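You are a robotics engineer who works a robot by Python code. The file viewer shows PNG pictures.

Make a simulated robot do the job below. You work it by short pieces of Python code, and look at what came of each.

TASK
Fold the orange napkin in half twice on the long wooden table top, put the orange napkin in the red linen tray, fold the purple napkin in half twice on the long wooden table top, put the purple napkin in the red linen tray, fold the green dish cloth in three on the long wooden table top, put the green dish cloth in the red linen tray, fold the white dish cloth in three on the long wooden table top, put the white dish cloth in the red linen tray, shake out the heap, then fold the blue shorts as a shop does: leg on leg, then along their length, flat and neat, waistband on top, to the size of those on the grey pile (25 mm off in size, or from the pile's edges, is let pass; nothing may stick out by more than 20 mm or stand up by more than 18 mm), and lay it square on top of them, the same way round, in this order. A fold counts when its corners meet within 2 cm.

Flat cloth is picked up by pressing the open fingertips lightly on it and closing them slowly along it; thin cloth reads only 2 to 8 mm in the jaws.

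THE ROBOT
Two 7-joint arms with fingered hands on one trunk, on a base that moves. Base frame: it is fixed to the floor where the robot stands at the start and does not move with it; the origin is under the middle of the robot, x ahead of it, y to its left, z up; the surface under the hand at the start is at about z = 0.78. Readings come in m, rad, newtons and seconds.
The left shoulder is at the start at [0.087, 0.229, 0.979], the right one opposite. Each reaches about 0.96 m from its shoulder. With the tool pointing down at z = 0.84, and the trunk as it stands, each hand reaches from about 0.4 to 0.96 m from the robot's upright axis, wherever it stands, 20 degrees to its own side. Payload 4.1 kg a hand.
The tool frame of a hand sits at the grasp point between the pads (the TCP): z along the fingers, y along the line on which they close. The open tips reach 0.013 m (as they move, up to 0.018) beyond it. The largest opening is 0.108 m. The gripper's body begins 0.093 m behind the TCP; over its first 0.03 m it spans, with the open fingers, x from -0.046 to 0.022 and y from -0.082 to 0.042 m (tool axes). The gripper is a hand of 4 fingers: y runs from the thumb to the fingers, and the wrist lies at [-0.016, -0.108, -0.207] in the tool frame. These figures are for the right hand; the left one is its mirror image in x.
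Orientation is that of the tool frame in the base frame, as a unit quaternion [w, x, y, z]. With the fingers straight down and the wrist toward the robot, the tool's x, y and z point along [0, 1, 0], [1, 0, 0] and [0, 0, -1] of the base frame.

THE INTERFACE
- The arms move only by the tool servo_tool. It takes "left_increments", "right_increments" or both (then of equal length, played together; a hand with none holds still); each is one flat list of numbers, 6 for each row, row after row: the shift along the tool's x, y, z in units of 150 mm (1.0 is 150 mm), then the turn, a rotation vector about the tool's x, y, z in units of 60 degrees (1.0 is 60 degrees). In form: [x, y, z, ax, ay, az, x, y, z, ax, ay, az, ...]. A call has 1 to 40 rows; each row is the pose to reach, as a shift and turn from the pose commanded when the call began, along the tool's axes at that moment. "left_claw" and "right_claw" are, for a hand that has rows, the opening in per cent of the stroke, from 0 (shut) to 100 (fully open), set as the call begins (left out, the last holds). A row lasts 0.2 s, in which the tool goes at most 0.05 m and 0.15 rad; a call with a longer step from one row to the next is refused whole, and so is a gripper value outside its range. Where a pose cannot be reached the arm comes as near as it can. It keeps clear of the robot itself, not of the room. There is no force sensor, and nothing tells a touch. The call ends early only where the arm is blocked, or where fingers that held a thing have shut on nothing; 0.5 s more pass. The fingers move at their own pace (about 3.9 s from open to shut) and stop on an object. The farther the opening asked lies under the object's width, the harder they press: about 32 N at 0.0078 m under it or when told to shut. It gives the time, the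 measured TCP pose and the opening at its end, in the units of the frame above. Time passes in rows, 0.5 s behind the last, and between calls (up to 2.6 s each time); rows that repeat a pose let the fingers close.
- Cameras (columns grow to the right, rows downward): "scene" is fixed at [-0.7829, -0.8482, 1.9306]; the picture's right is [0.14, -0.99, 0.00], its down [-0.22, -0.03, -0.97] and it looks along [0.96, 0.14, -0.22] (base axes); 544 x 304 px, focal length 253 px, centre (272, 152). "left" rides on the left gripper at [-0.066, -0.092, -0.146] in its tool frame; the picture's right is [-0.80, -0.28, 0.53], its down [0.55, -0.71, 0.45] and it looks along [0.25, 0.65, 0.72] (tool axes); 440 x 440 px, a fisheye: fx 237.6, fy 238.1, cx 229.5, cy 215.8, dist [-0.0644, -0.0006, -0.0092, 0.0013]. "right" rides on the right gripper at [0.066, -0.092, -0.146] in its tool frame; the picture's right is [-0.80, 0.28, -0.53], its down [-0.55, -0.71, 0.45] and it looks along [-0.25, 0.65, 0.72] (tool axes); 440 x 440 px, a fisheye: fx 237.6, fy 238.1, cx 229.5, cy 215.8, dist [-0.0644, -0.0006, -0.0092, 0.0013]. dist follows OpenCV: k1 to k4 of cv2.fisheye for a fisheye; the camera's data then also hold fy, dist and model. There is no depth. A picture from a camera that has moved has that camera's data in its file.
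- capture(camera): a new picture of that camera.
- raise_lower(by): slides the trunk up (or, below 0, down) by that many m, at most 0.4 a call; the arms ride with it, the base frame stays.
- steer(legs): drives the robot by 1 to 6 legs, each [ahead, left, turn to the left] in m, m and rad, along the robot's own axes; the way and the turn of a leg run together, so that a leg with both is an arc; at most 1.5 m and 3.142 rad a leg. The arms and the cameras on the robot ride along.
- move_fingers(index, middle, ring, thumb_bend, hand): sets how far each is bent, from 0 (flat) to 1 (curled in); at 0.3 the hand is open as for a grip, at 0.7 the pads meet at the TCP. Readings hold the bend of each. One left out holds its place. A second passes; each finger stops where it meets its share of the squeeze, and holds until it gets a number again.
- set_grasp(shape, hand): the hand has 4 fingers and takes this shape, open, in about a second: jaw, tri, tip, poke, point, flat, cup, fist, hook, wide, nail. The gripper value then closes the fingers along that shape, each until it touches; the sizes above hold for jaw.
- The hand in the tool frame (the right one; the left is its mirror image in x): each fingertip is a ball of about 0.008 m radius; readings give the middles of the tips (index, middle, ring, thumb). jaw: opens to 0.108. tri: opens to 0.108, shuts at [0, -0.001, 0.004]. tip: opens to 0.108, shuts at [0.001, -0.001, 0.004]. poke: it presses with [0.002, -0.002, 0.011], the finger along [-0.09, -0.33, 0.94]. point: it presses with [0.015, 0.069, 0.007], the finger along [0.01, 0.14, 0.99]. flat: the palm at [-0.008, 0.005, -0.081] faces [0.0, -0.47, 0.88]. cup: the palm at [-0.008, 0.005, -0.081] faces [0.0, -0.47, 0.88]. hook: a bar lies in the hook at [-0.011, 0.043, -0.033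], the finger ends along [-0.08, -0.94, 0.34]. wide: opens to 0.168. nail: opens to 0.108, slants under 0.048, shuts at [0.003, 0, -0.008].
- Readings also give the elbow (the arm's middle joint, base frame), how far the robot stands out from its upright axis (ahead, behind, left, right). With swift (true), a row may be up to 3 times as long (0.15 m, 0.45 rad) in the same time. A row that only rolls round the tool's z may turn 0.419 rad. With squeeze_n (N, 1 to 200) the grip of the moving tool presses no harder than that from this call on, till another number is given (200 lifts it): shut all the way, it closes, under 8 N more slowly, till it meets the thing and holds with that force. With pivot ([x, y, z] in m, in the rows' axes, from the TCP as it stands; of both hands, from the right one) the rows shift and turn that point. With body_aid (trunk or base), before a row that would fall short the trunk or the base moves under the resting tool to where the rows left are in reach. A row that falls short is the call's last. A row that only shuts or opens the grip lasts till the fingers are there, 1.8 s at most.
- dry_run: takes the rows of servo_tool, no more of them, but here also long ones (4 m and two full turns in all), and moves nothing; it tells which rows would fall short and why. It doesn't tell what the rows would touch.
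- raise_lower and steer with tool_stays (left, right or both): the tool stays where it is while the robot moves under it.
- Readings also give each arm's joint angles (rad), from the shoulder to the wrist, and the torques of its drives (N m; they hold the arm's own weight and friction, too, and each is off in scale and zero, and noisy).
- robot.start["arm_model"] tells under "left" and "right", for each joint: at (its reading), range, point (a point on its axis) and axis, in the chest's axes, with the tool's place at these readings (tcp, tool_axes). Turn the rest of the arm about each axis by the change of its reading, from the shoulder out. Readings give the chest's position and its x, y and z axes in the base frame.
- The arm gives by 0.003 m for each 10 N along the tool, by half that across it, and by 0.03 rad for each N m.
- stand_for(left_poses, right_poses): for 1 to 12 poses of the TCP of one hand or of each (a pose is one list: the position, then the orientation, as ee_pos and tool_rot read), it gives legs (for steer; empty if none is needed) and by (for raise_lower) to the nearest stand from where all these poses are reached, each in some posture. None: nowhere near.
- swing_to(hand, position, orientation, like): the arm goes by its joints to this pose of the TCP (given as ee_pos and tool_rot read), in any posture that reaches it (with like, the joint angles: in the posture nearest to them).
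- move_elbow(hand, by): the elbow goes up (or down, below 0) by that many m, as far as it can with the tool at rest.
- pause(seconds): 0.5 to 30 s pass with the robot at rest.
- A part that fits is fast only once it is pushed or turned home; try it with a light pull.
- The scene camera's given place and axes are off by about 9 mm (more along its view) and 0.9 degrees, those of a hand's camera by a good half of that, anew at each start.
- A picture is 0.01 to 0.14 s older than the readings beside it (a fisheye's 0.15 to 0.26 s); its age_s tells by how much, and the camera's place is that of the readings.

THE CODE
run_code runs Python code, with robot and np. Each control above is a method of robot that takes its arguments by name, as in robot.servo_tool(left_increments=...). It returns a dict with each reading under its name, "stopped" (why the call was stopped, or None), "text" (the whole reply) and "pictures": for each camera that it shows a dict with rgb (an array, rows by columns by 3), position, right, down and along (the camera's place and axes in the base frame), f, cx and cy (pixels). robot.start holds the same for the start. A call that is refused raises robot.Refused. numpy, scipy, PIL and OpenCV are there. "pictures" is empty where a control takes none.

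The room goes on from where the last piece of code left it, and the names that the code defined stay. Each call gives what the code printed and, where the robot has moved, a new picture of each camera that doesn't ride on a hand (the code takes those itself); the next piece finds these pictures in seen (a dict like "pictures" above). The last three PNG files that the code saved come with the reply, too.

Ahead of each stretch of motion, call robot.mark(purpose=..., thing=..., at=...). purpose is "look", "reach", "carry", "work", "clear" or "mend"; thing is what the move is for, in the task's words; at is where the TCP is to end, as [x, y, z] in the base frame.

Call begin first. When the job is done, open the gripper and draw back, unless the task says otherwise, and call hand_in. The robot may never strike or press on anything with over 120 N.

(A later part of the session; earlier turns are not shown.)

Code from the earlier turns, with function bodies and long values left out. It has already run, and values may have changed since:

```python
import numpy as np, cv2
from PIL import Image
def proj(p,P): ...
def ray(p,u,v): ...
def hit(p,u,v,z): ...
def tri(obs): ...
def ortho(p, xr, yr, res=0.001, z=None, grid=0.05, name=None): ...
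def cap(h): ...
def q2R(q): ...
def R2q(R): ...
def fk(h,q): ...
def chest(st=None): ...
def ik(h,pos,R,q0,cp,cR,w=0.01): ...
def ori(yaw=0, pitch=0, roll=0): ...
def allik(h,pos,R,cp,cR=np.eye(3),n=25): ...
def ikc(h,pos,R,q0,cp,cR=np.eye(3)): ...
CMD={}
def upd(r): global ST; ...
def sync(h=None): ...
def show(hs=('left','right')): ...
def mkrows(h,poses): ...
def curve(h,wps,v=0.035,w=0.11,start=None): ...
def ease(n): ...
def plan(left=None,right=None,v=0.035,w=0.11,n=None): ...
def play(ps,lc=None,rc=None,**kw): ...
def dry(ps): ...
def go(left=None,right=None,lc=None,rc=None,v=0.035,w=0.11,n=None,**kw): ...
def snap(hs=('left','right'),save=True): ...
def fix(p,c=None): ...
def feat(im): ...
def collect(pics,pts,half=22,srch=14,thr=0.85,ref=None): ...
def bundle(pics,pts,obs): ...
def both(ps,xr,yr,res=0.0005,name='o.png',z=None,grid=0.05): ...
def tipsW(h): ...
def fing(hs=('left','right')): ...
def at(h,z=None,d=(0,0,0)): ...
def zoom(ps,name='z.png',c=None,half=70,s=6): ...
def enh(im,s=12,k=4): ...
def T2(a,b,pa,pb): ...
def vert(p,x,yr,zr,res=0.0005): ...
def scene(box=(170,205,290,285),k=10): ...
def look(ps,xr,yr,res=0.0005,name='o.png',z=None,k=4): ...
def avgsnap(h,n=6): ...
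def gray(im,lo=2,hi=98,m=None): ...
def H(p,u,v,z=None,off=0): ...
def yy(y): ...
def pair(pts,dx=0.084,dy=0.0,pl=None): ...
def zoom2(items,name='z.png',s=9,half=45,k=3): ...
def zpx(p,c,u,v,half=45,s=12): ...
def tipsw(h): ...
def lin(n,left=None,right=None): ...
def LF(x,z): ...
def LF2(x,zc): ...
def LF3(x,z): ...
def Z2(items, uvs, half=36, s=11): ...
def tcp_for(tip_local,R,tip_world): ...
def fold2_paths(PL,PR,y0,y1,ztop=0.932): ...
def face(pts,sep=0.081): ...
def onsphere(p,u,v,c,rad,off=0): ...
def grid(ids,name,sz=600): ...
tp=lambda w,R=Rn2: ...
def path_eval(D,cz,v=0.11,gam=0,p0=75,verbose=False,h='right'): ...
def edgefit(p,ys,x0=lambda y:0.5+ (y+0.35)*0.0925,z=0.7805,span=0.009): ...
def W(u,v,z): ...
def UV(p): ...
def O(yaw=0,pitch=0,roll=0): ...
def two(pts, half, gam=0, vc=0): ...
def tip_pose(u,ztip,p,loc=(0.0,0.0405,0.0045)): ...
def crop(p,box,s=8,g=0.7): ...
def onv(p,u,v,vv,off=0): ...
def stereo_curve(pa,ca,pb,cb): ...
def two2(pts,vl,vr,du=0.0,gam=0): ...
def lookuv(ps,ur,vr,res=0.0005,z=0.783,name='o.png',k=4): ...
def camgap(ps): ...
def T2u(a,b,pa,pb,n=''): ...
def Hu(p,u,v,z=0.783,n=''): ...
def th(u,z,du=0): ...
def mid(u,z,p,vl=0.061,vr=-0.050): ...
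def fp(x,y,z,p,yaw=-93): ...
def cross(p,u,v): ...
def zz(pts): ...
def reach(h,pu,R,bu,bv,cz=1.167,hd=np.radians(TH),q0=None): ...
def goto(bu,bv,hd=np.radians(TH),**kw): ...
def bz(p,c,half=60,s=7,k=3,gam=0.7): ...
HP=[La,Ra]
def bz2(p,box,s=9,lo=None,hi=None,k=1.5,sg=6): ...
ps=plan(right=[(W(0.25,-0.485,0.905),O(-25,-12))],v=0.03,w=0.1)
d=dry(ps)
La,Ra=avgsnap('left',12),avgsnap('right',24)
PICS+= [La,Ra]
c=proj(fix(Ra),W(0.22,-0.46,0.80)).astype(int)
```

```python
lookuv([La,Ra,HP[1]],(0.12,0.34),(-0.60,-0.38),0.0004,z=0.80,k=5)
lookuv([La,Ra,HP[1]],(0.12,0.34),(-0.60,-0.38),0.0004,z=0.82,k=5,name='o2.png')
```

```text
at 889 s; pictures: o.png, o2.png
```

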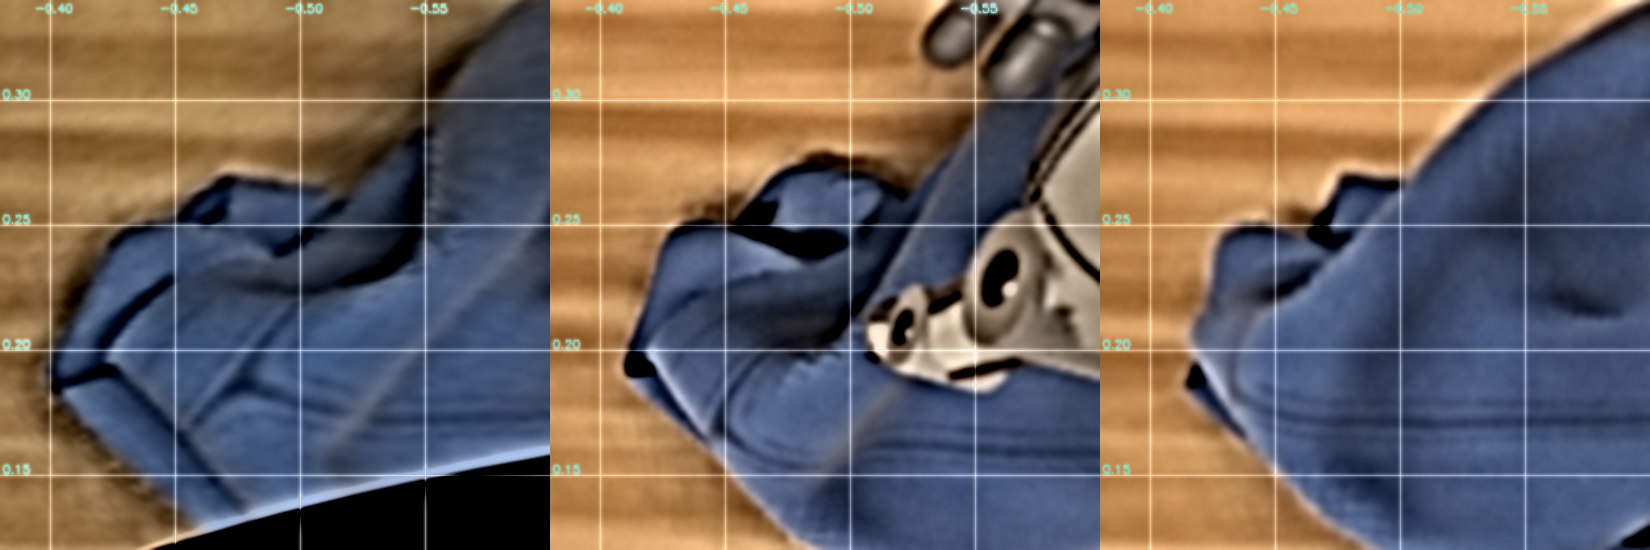

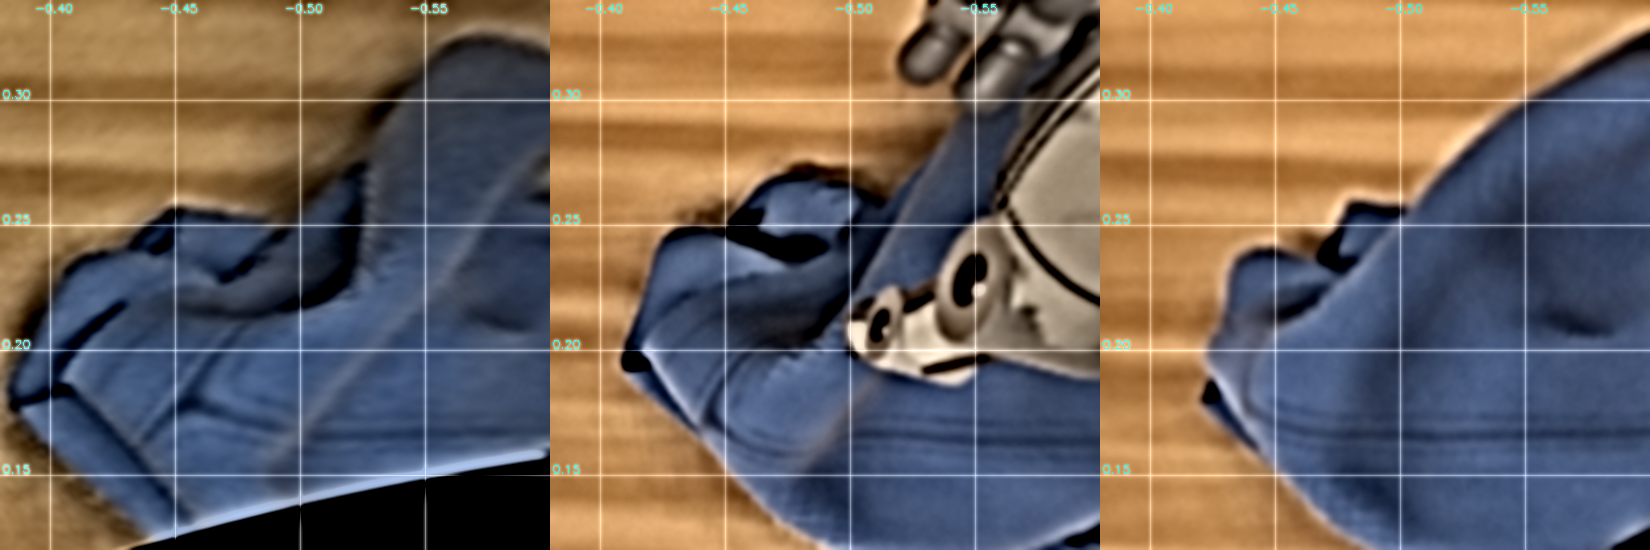

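```python
ps=plan(right=[(W(0.260,-0.480,0.845),O(-12,-3)),(W(0.261,-0.482,0.7965),O(-10,0))],v=0.016,w=0.1)
d=dry(ps); assert 'every row is in reach' in d['text']
r=play(ps,rc=38); show(('right',))
A=snap(save=False)
r=play(lin(9,right=CMD['right']),rc=0,squeeze_n=32); show(('right',)); fing()
La,Ra=snap()
zoom2([(A[0],W(0.26,-0.48,0.80)),(A[1],W(0.26,-0.48,0.80))],s=9,half=45)
```

```text
every row is in reach
right fingertips at the last pose, as now bent (base frame): [[0.761, -0.785, 0.793], [0.756, -0.804, 0.793], [0.751, -0.821, 0.797], [0.681, -0.777, 0.794]]
right pos [0.7201, -0.7818, 0.802] err [0.0004 0.0024 0.0055] [-0.003  0.    -0.   ] w 0.0415 q [ 0.7   0.77 -0.7   1.51  0.53 -1.2   0.9 ] el [0.284, -0.868, 0.977]
right pos [0.7202, -0.7828, 0.7978] err [0.0005 0.0014 0.0013] [-0.    -0.003 -0.   ] w 0.0 q [ 0.7   0.77 -0.7   1.51  0.52 -1.19  0.9 ] el [0.282, -0.868, 0.976]
left w 0.0435 bend [0.54, 0.54, 0.54, 0.54] tips [[-0.008, 0.0288, 0.0039], [0.01, 0.0278, 0.0042], [0.0296, 0.0301, 0.0015], [0.0023, -0.0298, 0.0028]] tq [23.92, 5.22, 9.97, 3.29, -1.51, 0.58, 0.11]
right w 0.0 bend [0.71, 0.71, 0.72, 0.69] tips [[0.009, -0.0007, 0.0038], [-0.0099, 0.0019, 0.0049], [-0.0278, -0.0003, 0.0], [0.0019, -0.0059, 0.0013]] tq [24.41, 10.02, 8.48, 9.66, -1.75, 0.22, 0.05]
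at 895 s; pictures: scene, cams.png, z.png
```

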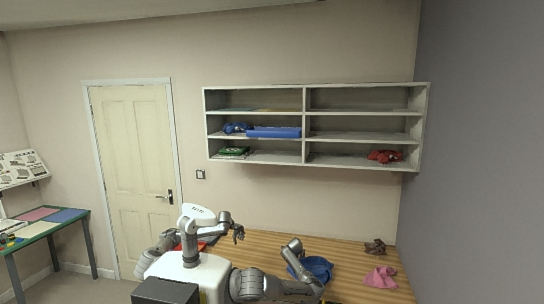

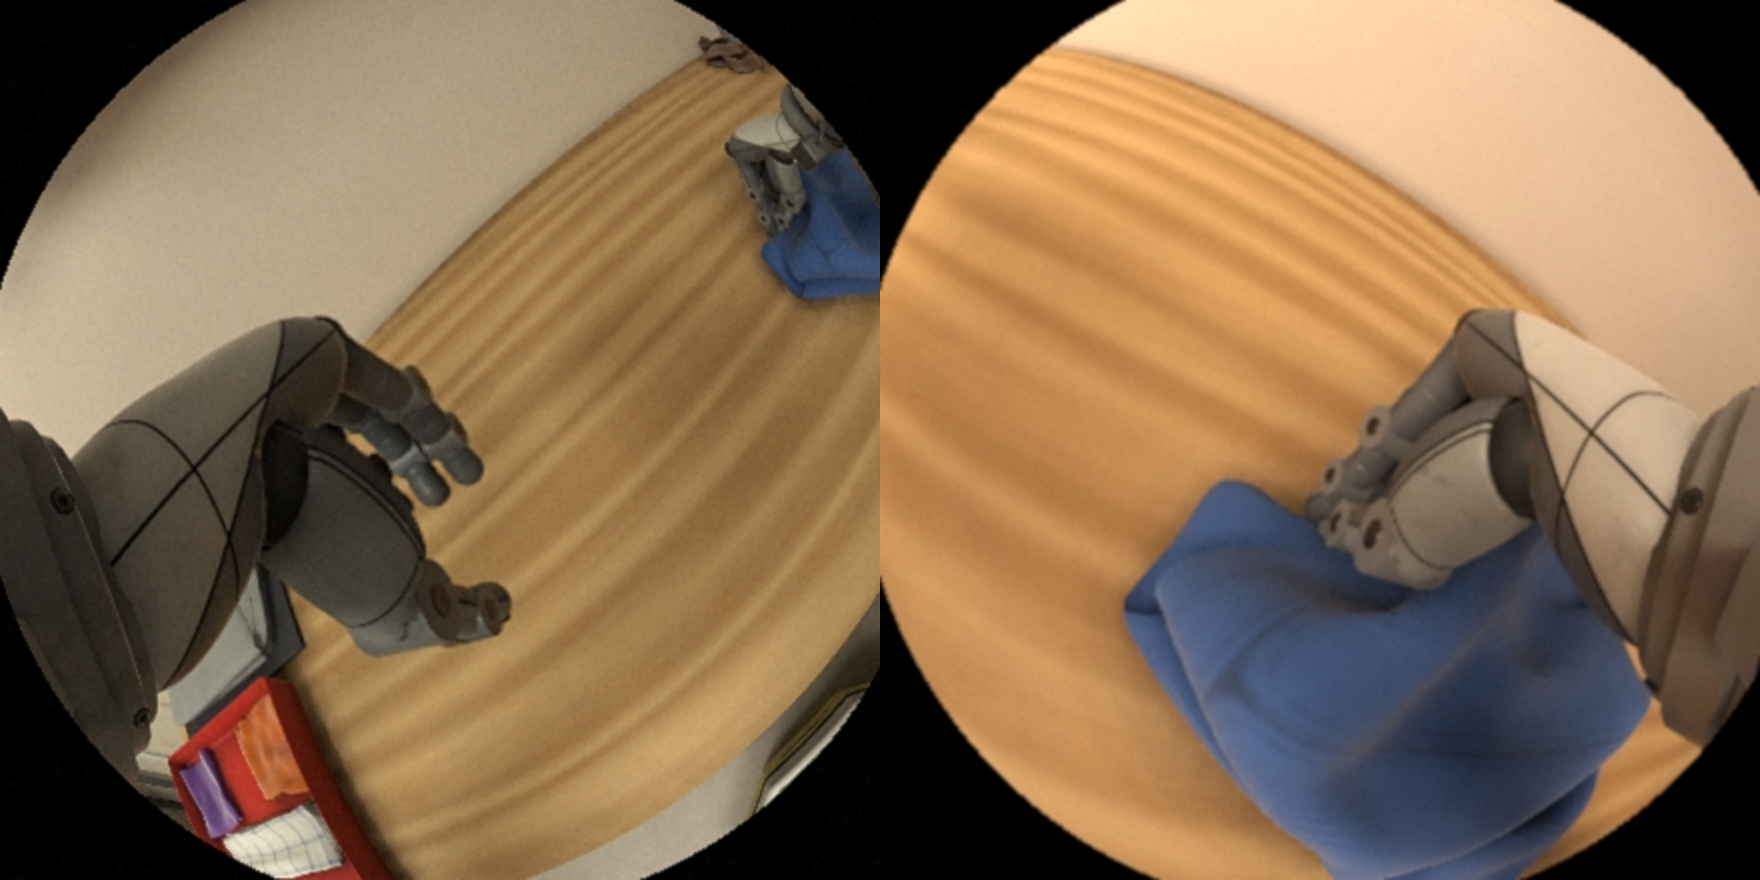

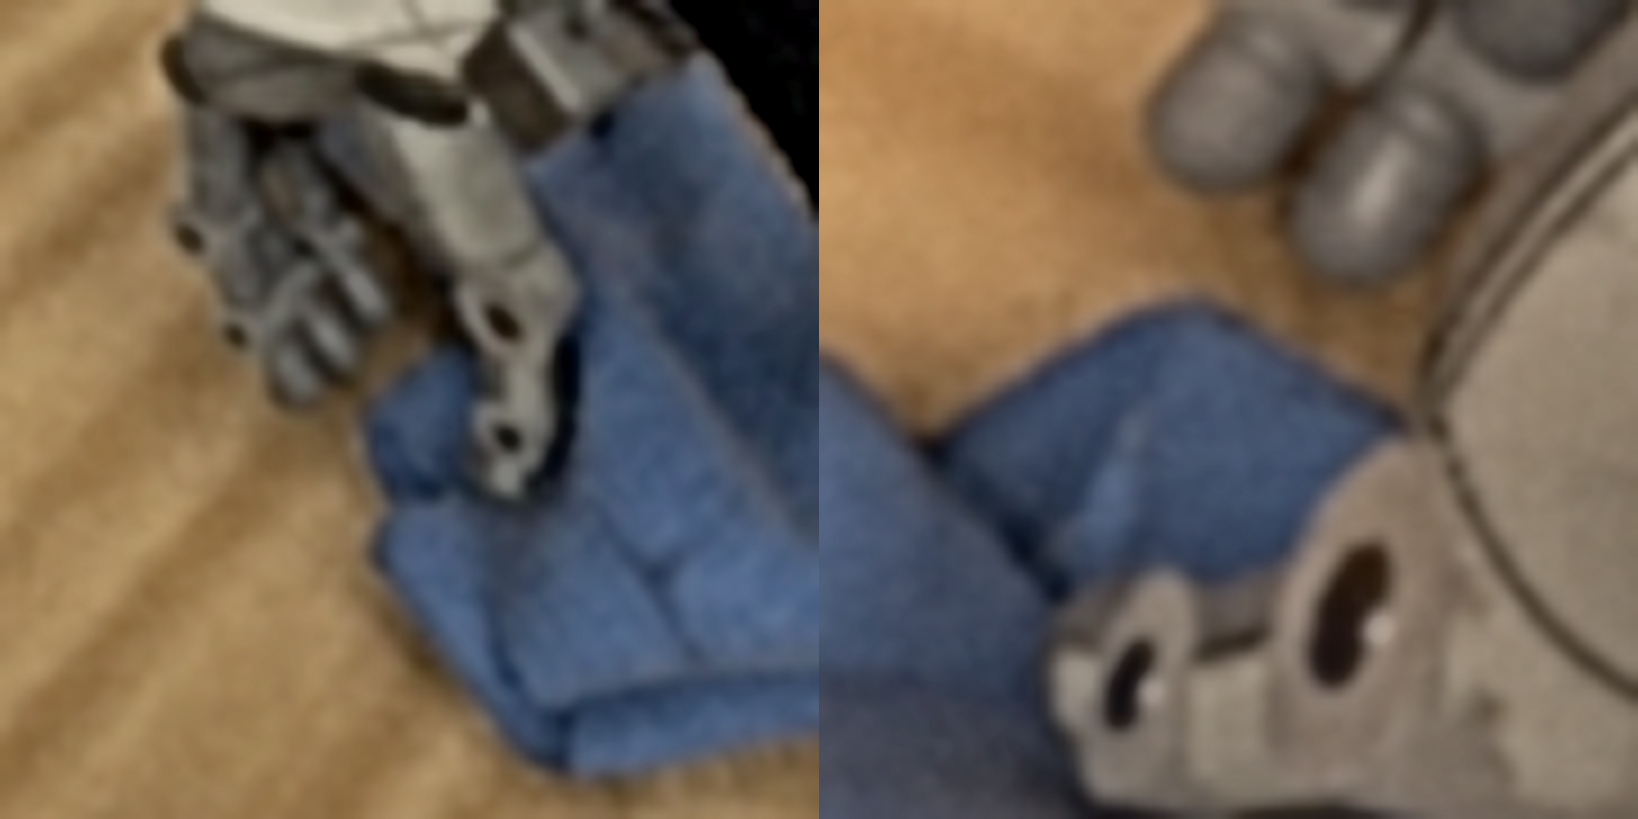

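```python
robot.mark(purpose='work',thing='blue shorts',at=list(W(0.26,-0.47,0.86)))
ps=plan(right=[(W(0.262,-0.475,0.85),O(-10,0))],v=0.016,w=0.1)
r=play(ps); show(('right',))
La,Ra=avgsnap('left',6),avgsnap('right',6); PICS+= [La,Ra]
def cams(): Image.fromarray(np.hstack([cv2.resize(p['rgb'],(880,880),interpolation=cv2.INTER_CUBIC) for p in (La,Ra)])).save('cams.png')
cams()
zoom2([(La,W(0.26,-0.48,0.82)),(Ra,W(0.26,-0.48,0.82))],s=9,half=45)
```

```text
right pos [0.7217, -0.7762, 0.8507] err [0.0003 0.0011 0.0007] [-0.    -0.003 -0.   ] w 0.0 q [ 0.75  0.79 -0.67  1.58  0.57 -1.3   0.9 ] el [0.292, -0.874, 0.995]
at 897 s; pictures: scene, cams.png, z.png
```

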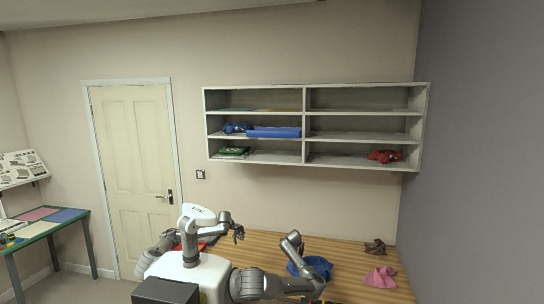

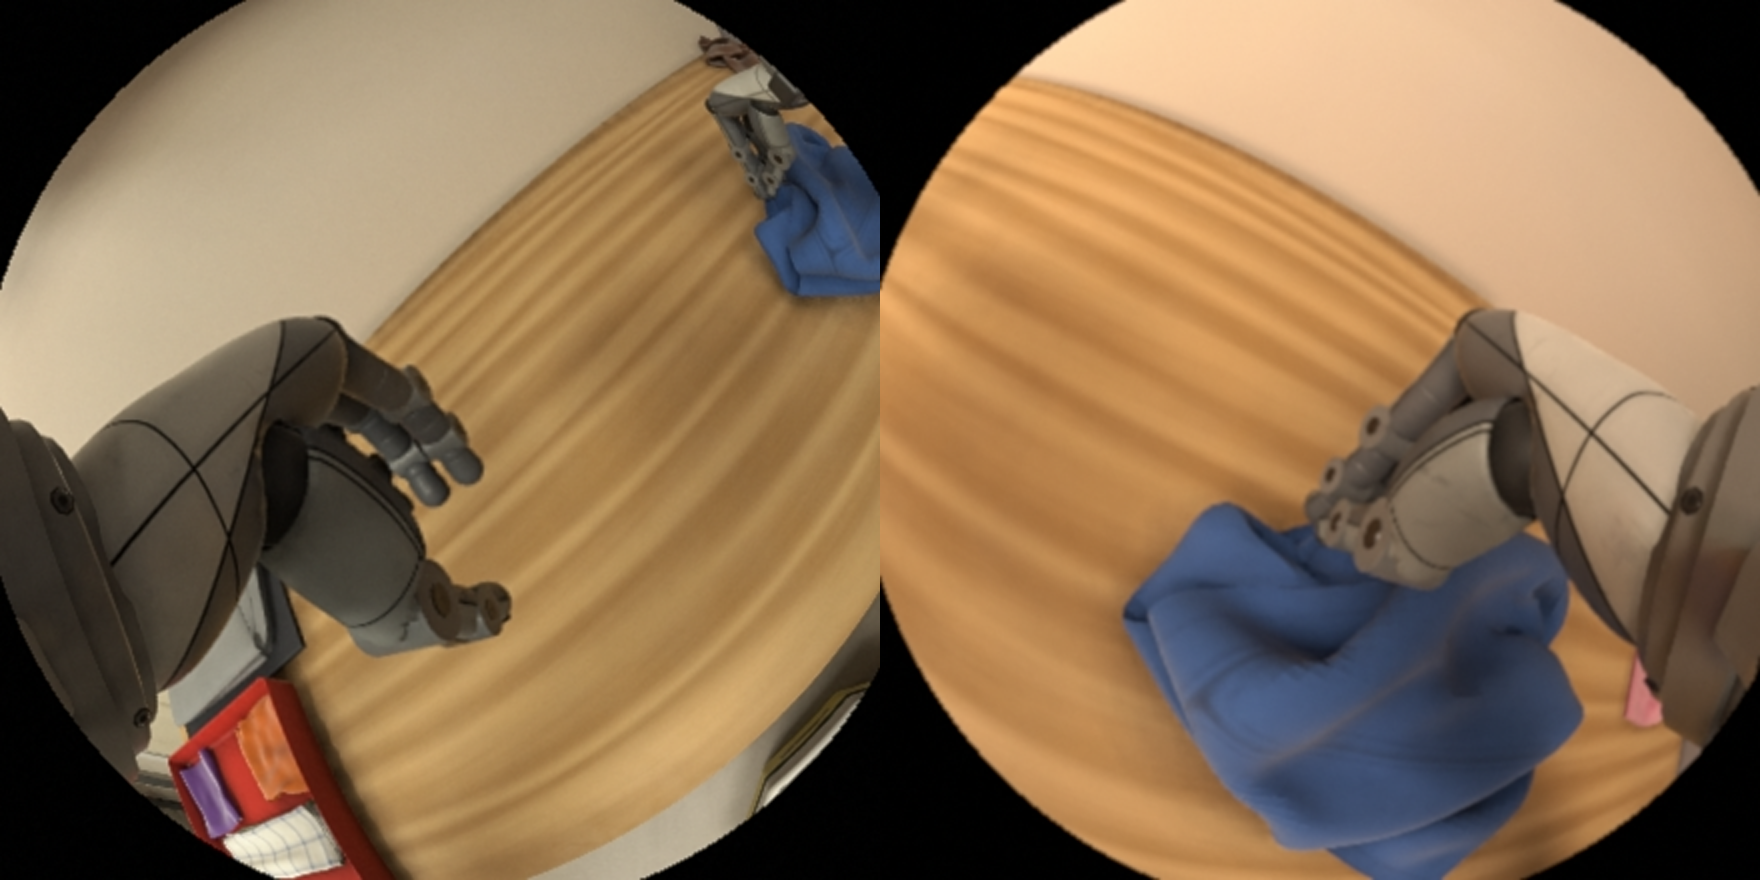

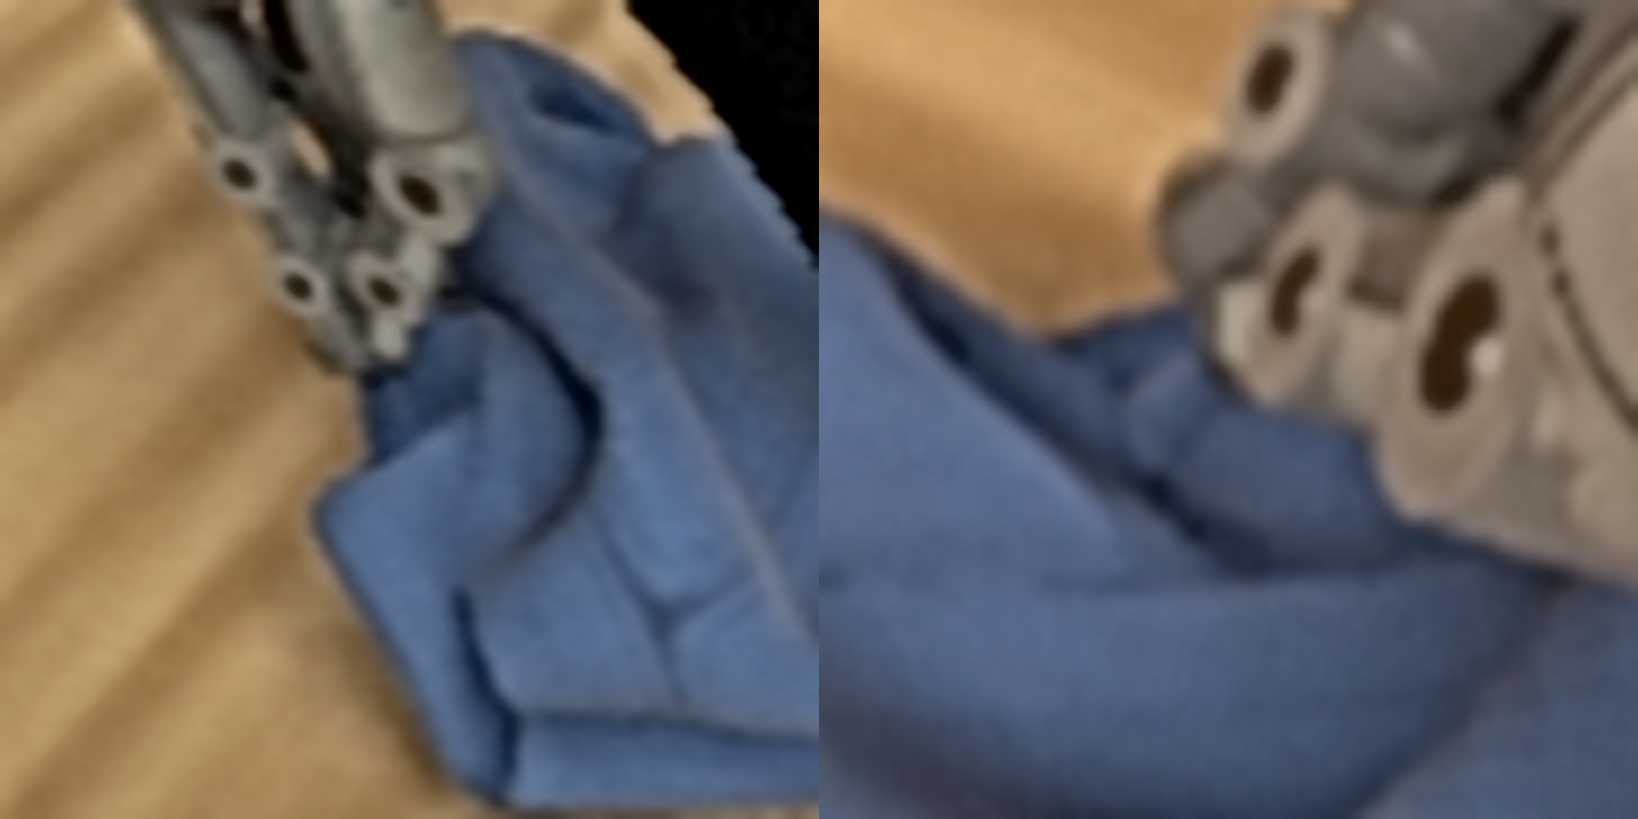

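```python
La,Ra=avgsnap('left',24),avgsnap('right',24)
T2u(La,Ra,(756,231),(1222,503),'lobe tip'); T2u(La,Ra,(793,295),(1126,612),'near roll end'); T2u(La,Ra,(797,279),(1148,600),'band corner'); T2u(La,Ra,(833,257),(1222,690),'T')
lookuv([La,Ra],(0.12,0.34),(-0.60,-0.38),0.0003,z=0.80,k=5)
c=proj(fix(Ra),W(0.22,-0.46,0.80)).astype(int); print(c)
Image.fromarray(bz2(Ra,(c[0]-75,c[1]-65,c[0]+75,c[1]+75),s=8)).save('z.png')
Image.fromarray(bz2(La,(365,55,440,160),s=11)).save('z2.png')
```

```text
lobe tip [ 0.2602 -0.4294  0.8229] 0.0008
near roll end [ 0.2078 -0.4071  0.7868] 0.0006
band corner [ 0.2108 -0.4149  0.8011] 0.0033
T [ 0.1825 -0.4506  0.8172] 0.0022
[183 310]
at 897 s; pictures: o.png, z.png, z2.png
```

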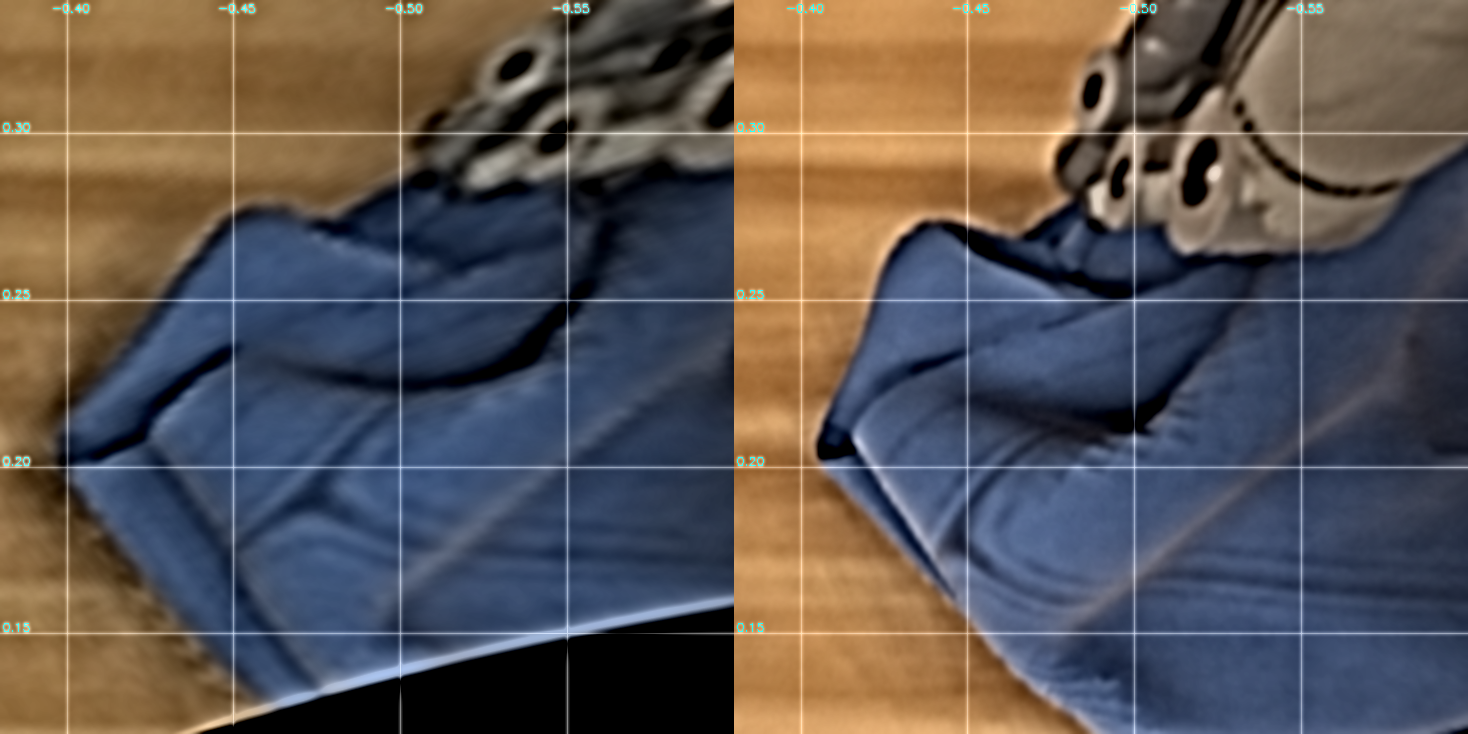

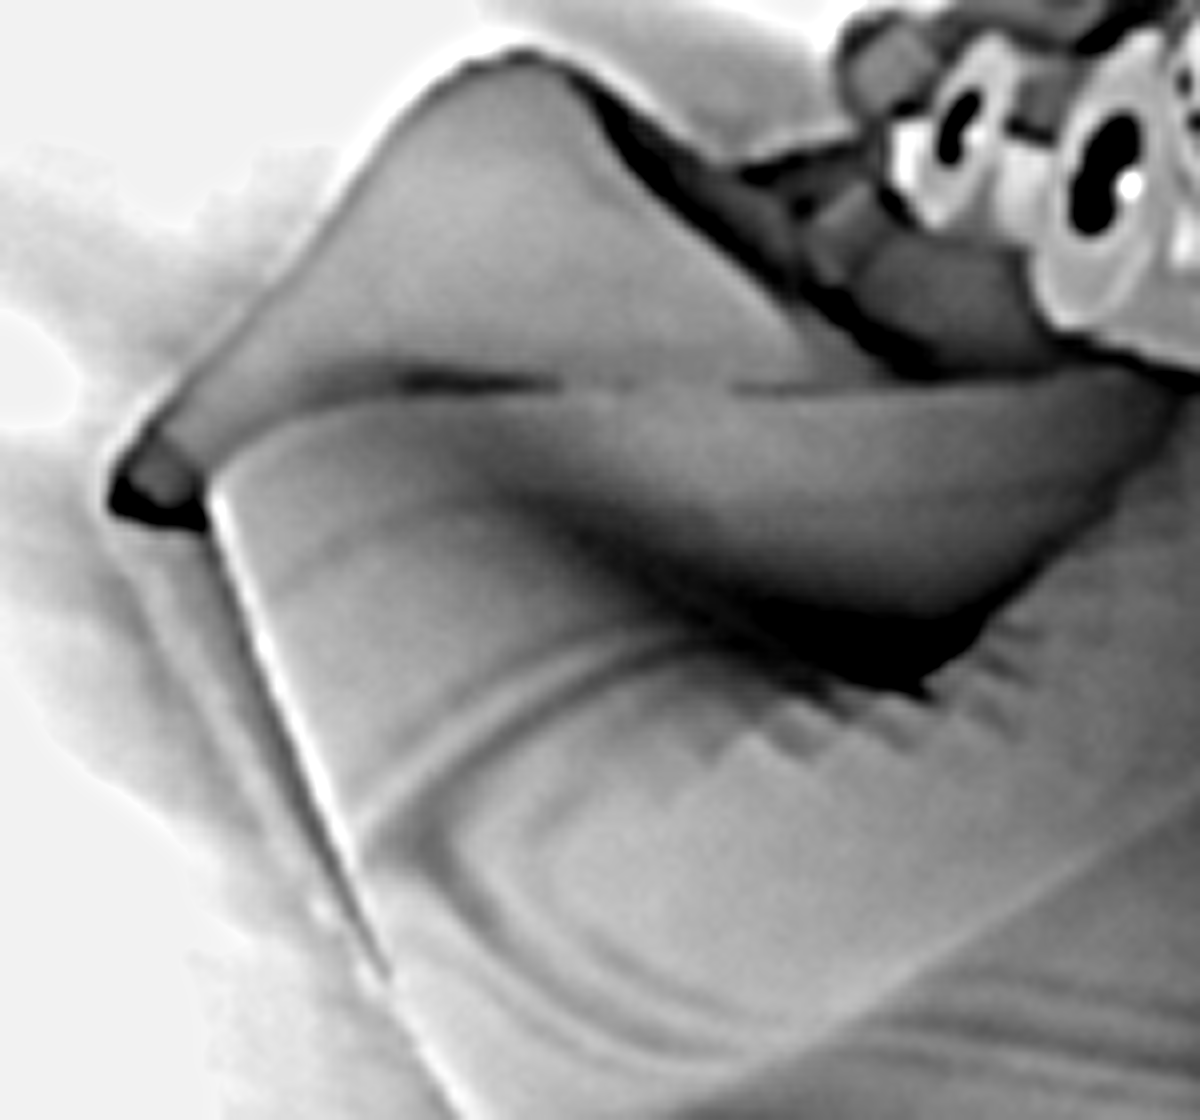

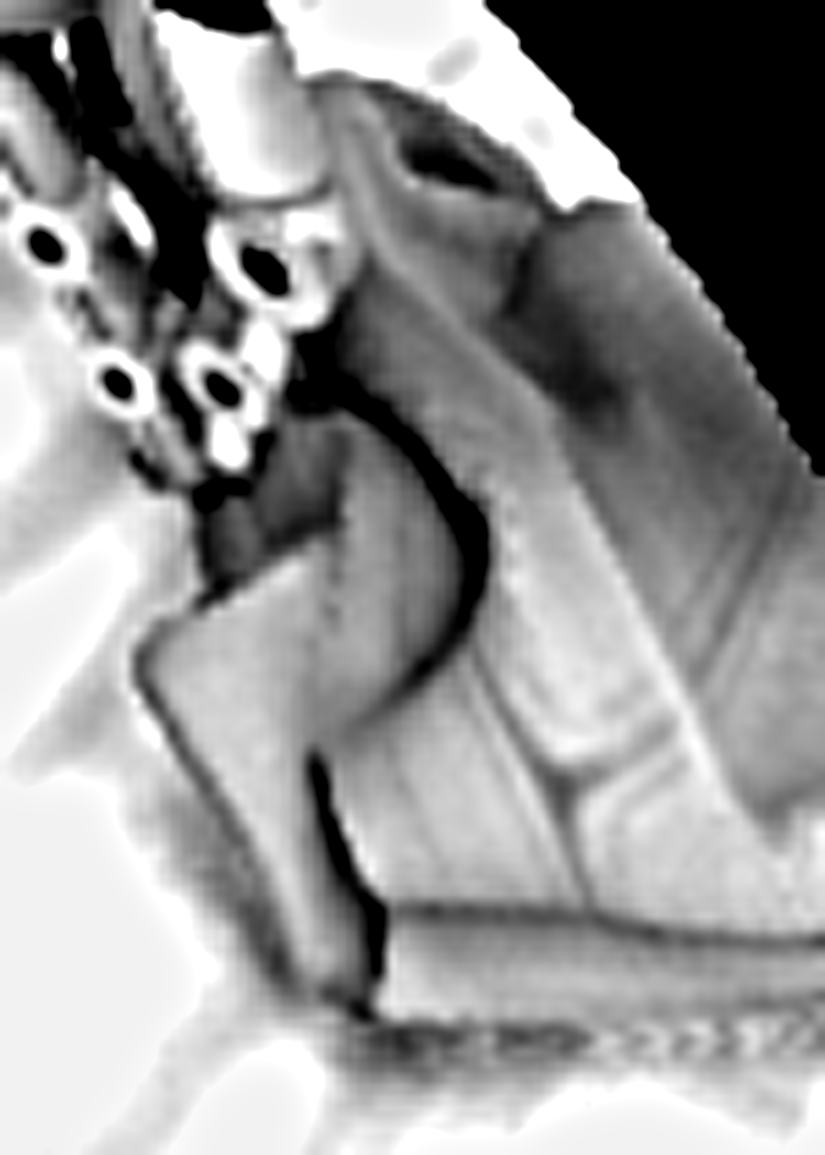

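```python
robot.mark(purpose='mend',thing='blue shorts',at=list(W(0.197,-0.447,0.803)))
ps=plan(right=[(W(0.225,-0.455,0.872),O(-30,-3)),(W(0.197,-0.447,0.855),O(-48,-5))],v=0.012,w=0.09)
d=dry(ps); assert 'every row is in reach' in d['text']
r=play(ps,rc=55); show(('right',))
La,Ra=avgsnap('left',6),avgsnap('right',6); cams()
print(np.round([UV(t) for t in tipsw('right')],3))
```

```text
every row is in reach
right fingertips at the last pose, as now bent (base frame): [[0.667, -0.737, 0.852], [0.653, -0.75, 0.85], [0.637, -0.759, 0.855], [0.658, -0.737, 0.855]]
right pos [0.66, -0.7418, 0.8553] err [0.0008 0.0016 0.0003] [-0.    -0.002 -0.   ] w 0.0595 q [ 0.73  0.65 -0.63  1.71  0.39 -1.87  1.51] el [0.305, -0.832, 0.963]
[[ 0.228 -0.466  0.847]
 [ 0.215 -0.48   0.848]
 [ 0.202 -0.492  0.853]
 [ 0.169 -0.419  0.856]]
at 900 s; pictures: scene, cams.png
```

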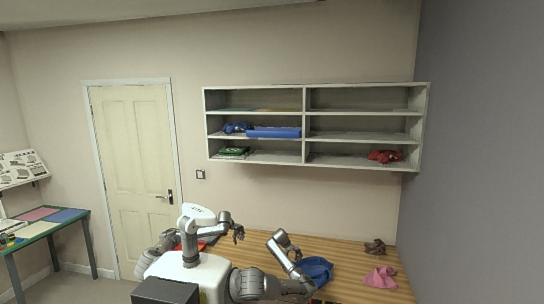

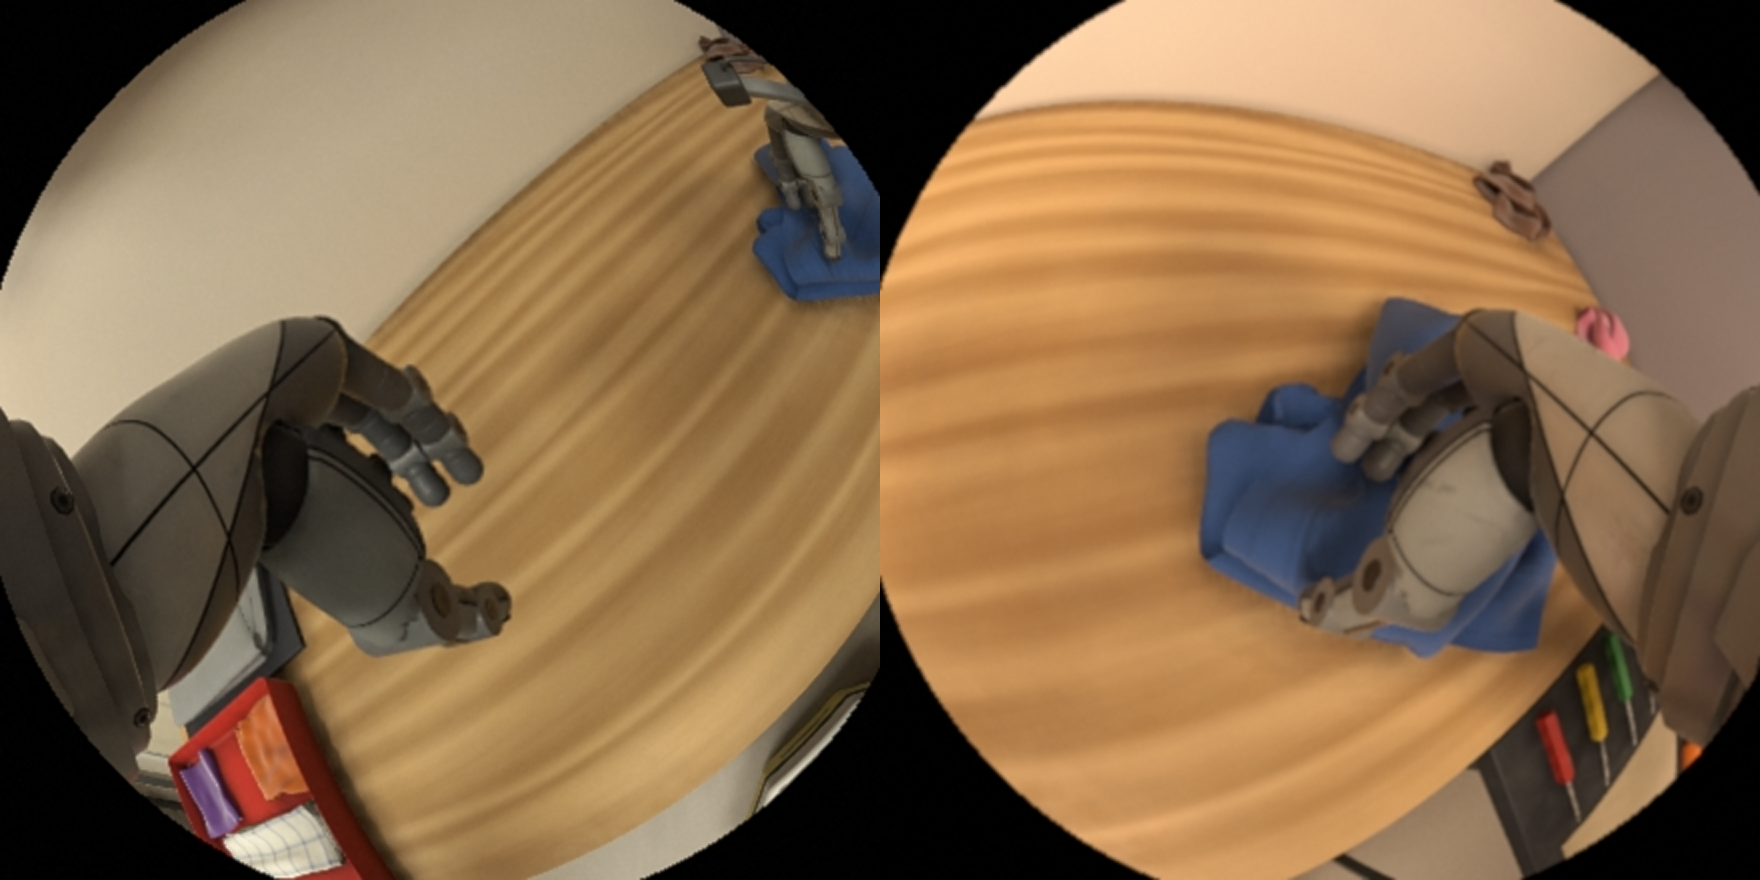

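```python
ps=plan(right=[(W(0.199,-0.445,0.803),O(-48,-3))],v=0.014,w=0.09)
r=play(ps); show(('right',))
r=play(lin(12,right=CMD['right']),rc=0,squeeze_n=32); show(('right',)); fing()
La,Ra=avgsnap('left',6),avgsnap('right',6); cams()
```

```text
right pos [0.6618, -0.7401, 0.8084] err [0.0004 0.0015 0.0054] [-0.007 -0.009  0.001] w 0.0592 q [ 0.69  0.63 -0.7   1.65  0.31 -1.76  1.55] el [0.294, -0.828, 0.946]
right pos [0.6624, -0.7403, 0.805] err [0.001  0.0013 0.002 ] [ 0.002 -0.004  0.001] w 0.0 q [ 0.69  0.63 -0.7   1.65  0.32 -1.76  1.55] el [0.294, -0.828, 0.945]
left w 0.0435 bend [0.54, 0.54, 0.54, 0.54] tips [[-0.008, 0.0288, 0.0039], [0.01, 0.0278, 0.0042], [0.0296, 0.0301, 0.0015], [0.0023, -0.0298, 0.0028]] tq [23.63, 5.31, 10.65, 3.63, -1.48, 0.49, 0.13]
right w 0.0 bend [0.7, 0.71, 0.73, 0.68] tips [[0.0089, 0.0027, 0.0041], [-0.0142, 0.0034, 0.0044], [-0.0274, -0.0037, -0.0025], [-0.0002, -0.0128, 0.0042]] tq [22.98, 6.43, 7.78, 9.63, -1.41, -0.13, -0.01]
at 907 s; pictures: scene, cams.png
```

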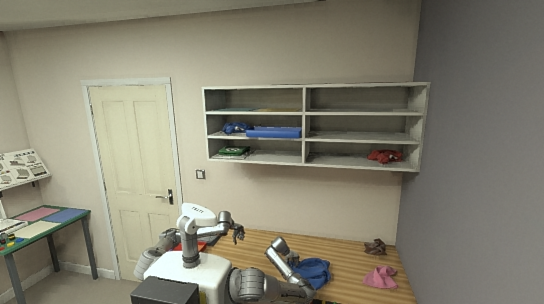

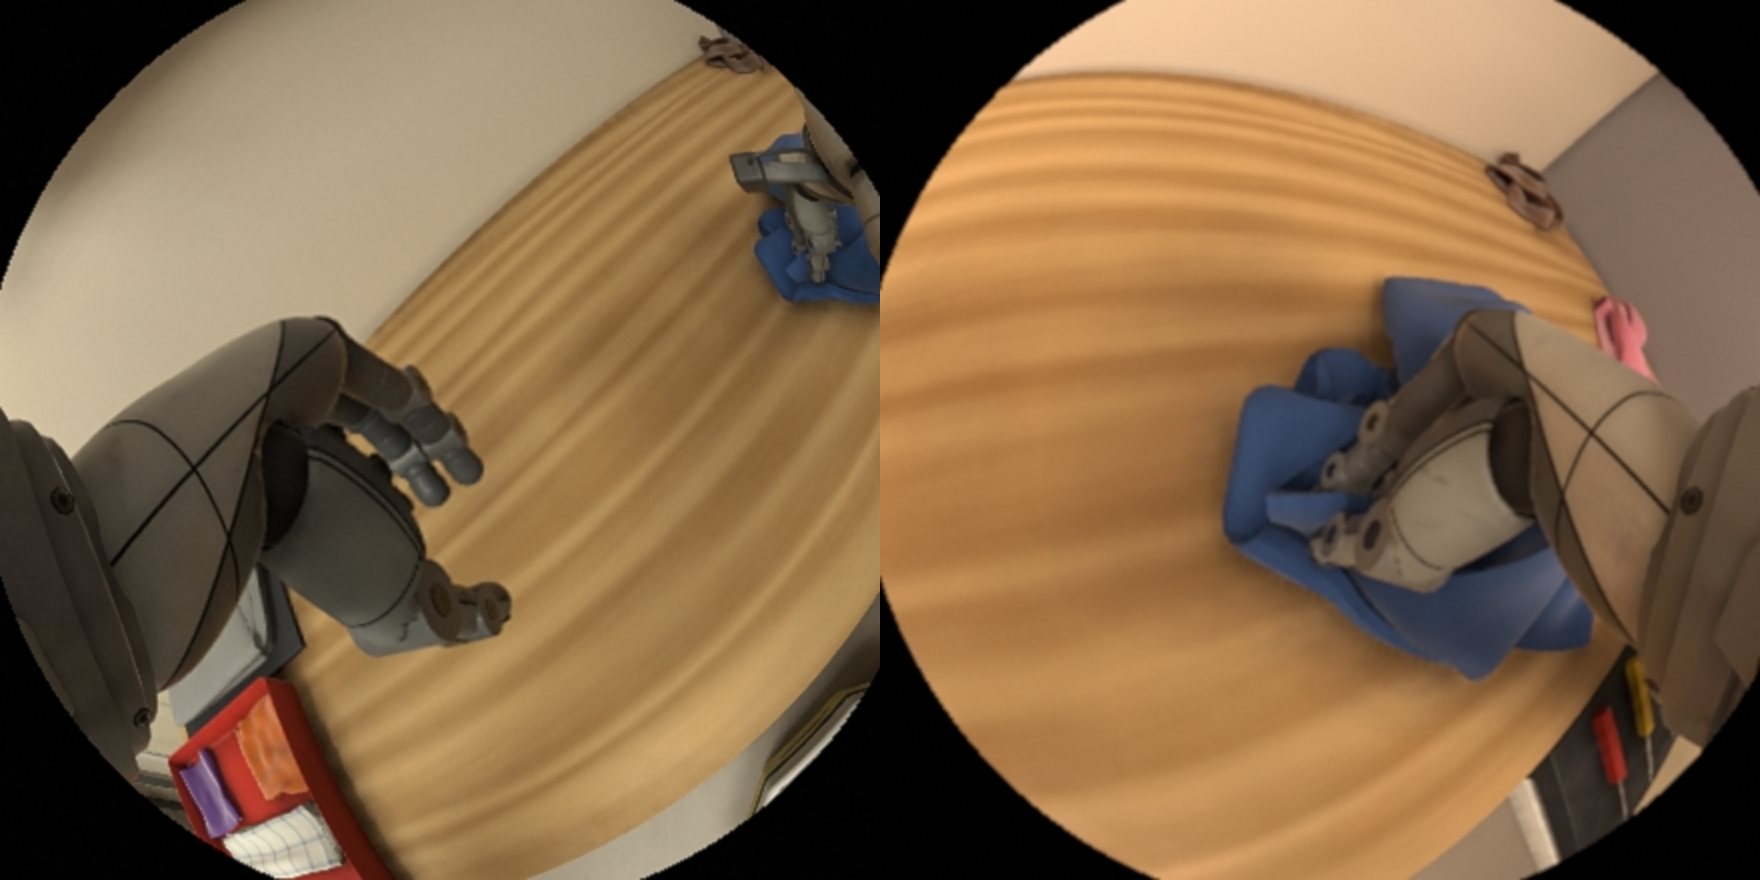

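```python
robot.mark(purpose='work',thing='blue shorts',at=list(W(0.18,-0.33,1.2)))
ps=plan(right=[(W(0.20,-0.44,0.90),O(-40,5)),(W(0.20,-0.40,1.05),O(-20,25)),(W(0.19,-0.34,1.20),O(-5,45))],left=[(W(0.06,0.02,1.02),O(-35,40))],v=0.028,w=0.09)
print(len(ps['left'])); d=dry(ps); assert 'every row is in reach' in d['text']
r=play(ps); show(); fing()
La,Ra=avgsnap('left',6),avgsnap('right',6); cams(); scene((200,170,380,304),7)
```

```text
17
every row is in reach
left fingertips at the last pose, as now bent (base frame): [[0.58, -0.288, 1.036], [0.591, -0.274, 1.036], [0.602, -0.259, 1.039], [0.551, -0.25, 0.999]]
right fingertips at the last pose, as now bent (base frame): [[0.669, -0.628, 1.199], [0.664, -0.65, 1.2], [0.653, -0.661, 1.199], [0.656, -0.634, 1.189]]
left pos [0.5662, -0.2654, 1.0203] err [-0.0001  0.0003  0.0003] [0.    0.    0.003] w 0.0435 q [ 0.38  1.15 -0.63  2.45  0.18 -0.66  1.  ] el [0.244, 0.17, 1.022]
right pos [0.662, -0.6357, 1.2004] err [-0.0002  0.0005  0.0004] [ 0.004 -0.003  0.003] w 0.0 q [ 1.02  0.88 -0.7   2.23  0.1  -1.59  1.18] el [0.337, -0.878, 1.087]
left w 0.0435 bend [0.54, 0.54, 0.54, 0.54] tips [[-0.008, 0.0288, 0.0039], [0.01, 0.0278, 0.0042], [0.0296, 0.0301, 0.0015], [0.0023, -0.0298, 0.0028]] tq [12.66, 11.21, 8.66, 5.1, -1.21, 0.61, 0.25]
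right w 0.0 bend [0.68, 0.71, 0.74, 0.69] tips [[0.0102, 0.0043, 0.0051], [-0.0135, 0.0024, 0.0048], [-0.027, -0.007, -0.003], [0.001, -0.0102, 0.0031]] tq [24.59, 7.16, 9.61, 5.62, -2.62, 0.55, -0.1]
at 914 s; pictures: scene, cams.png, s.png
```

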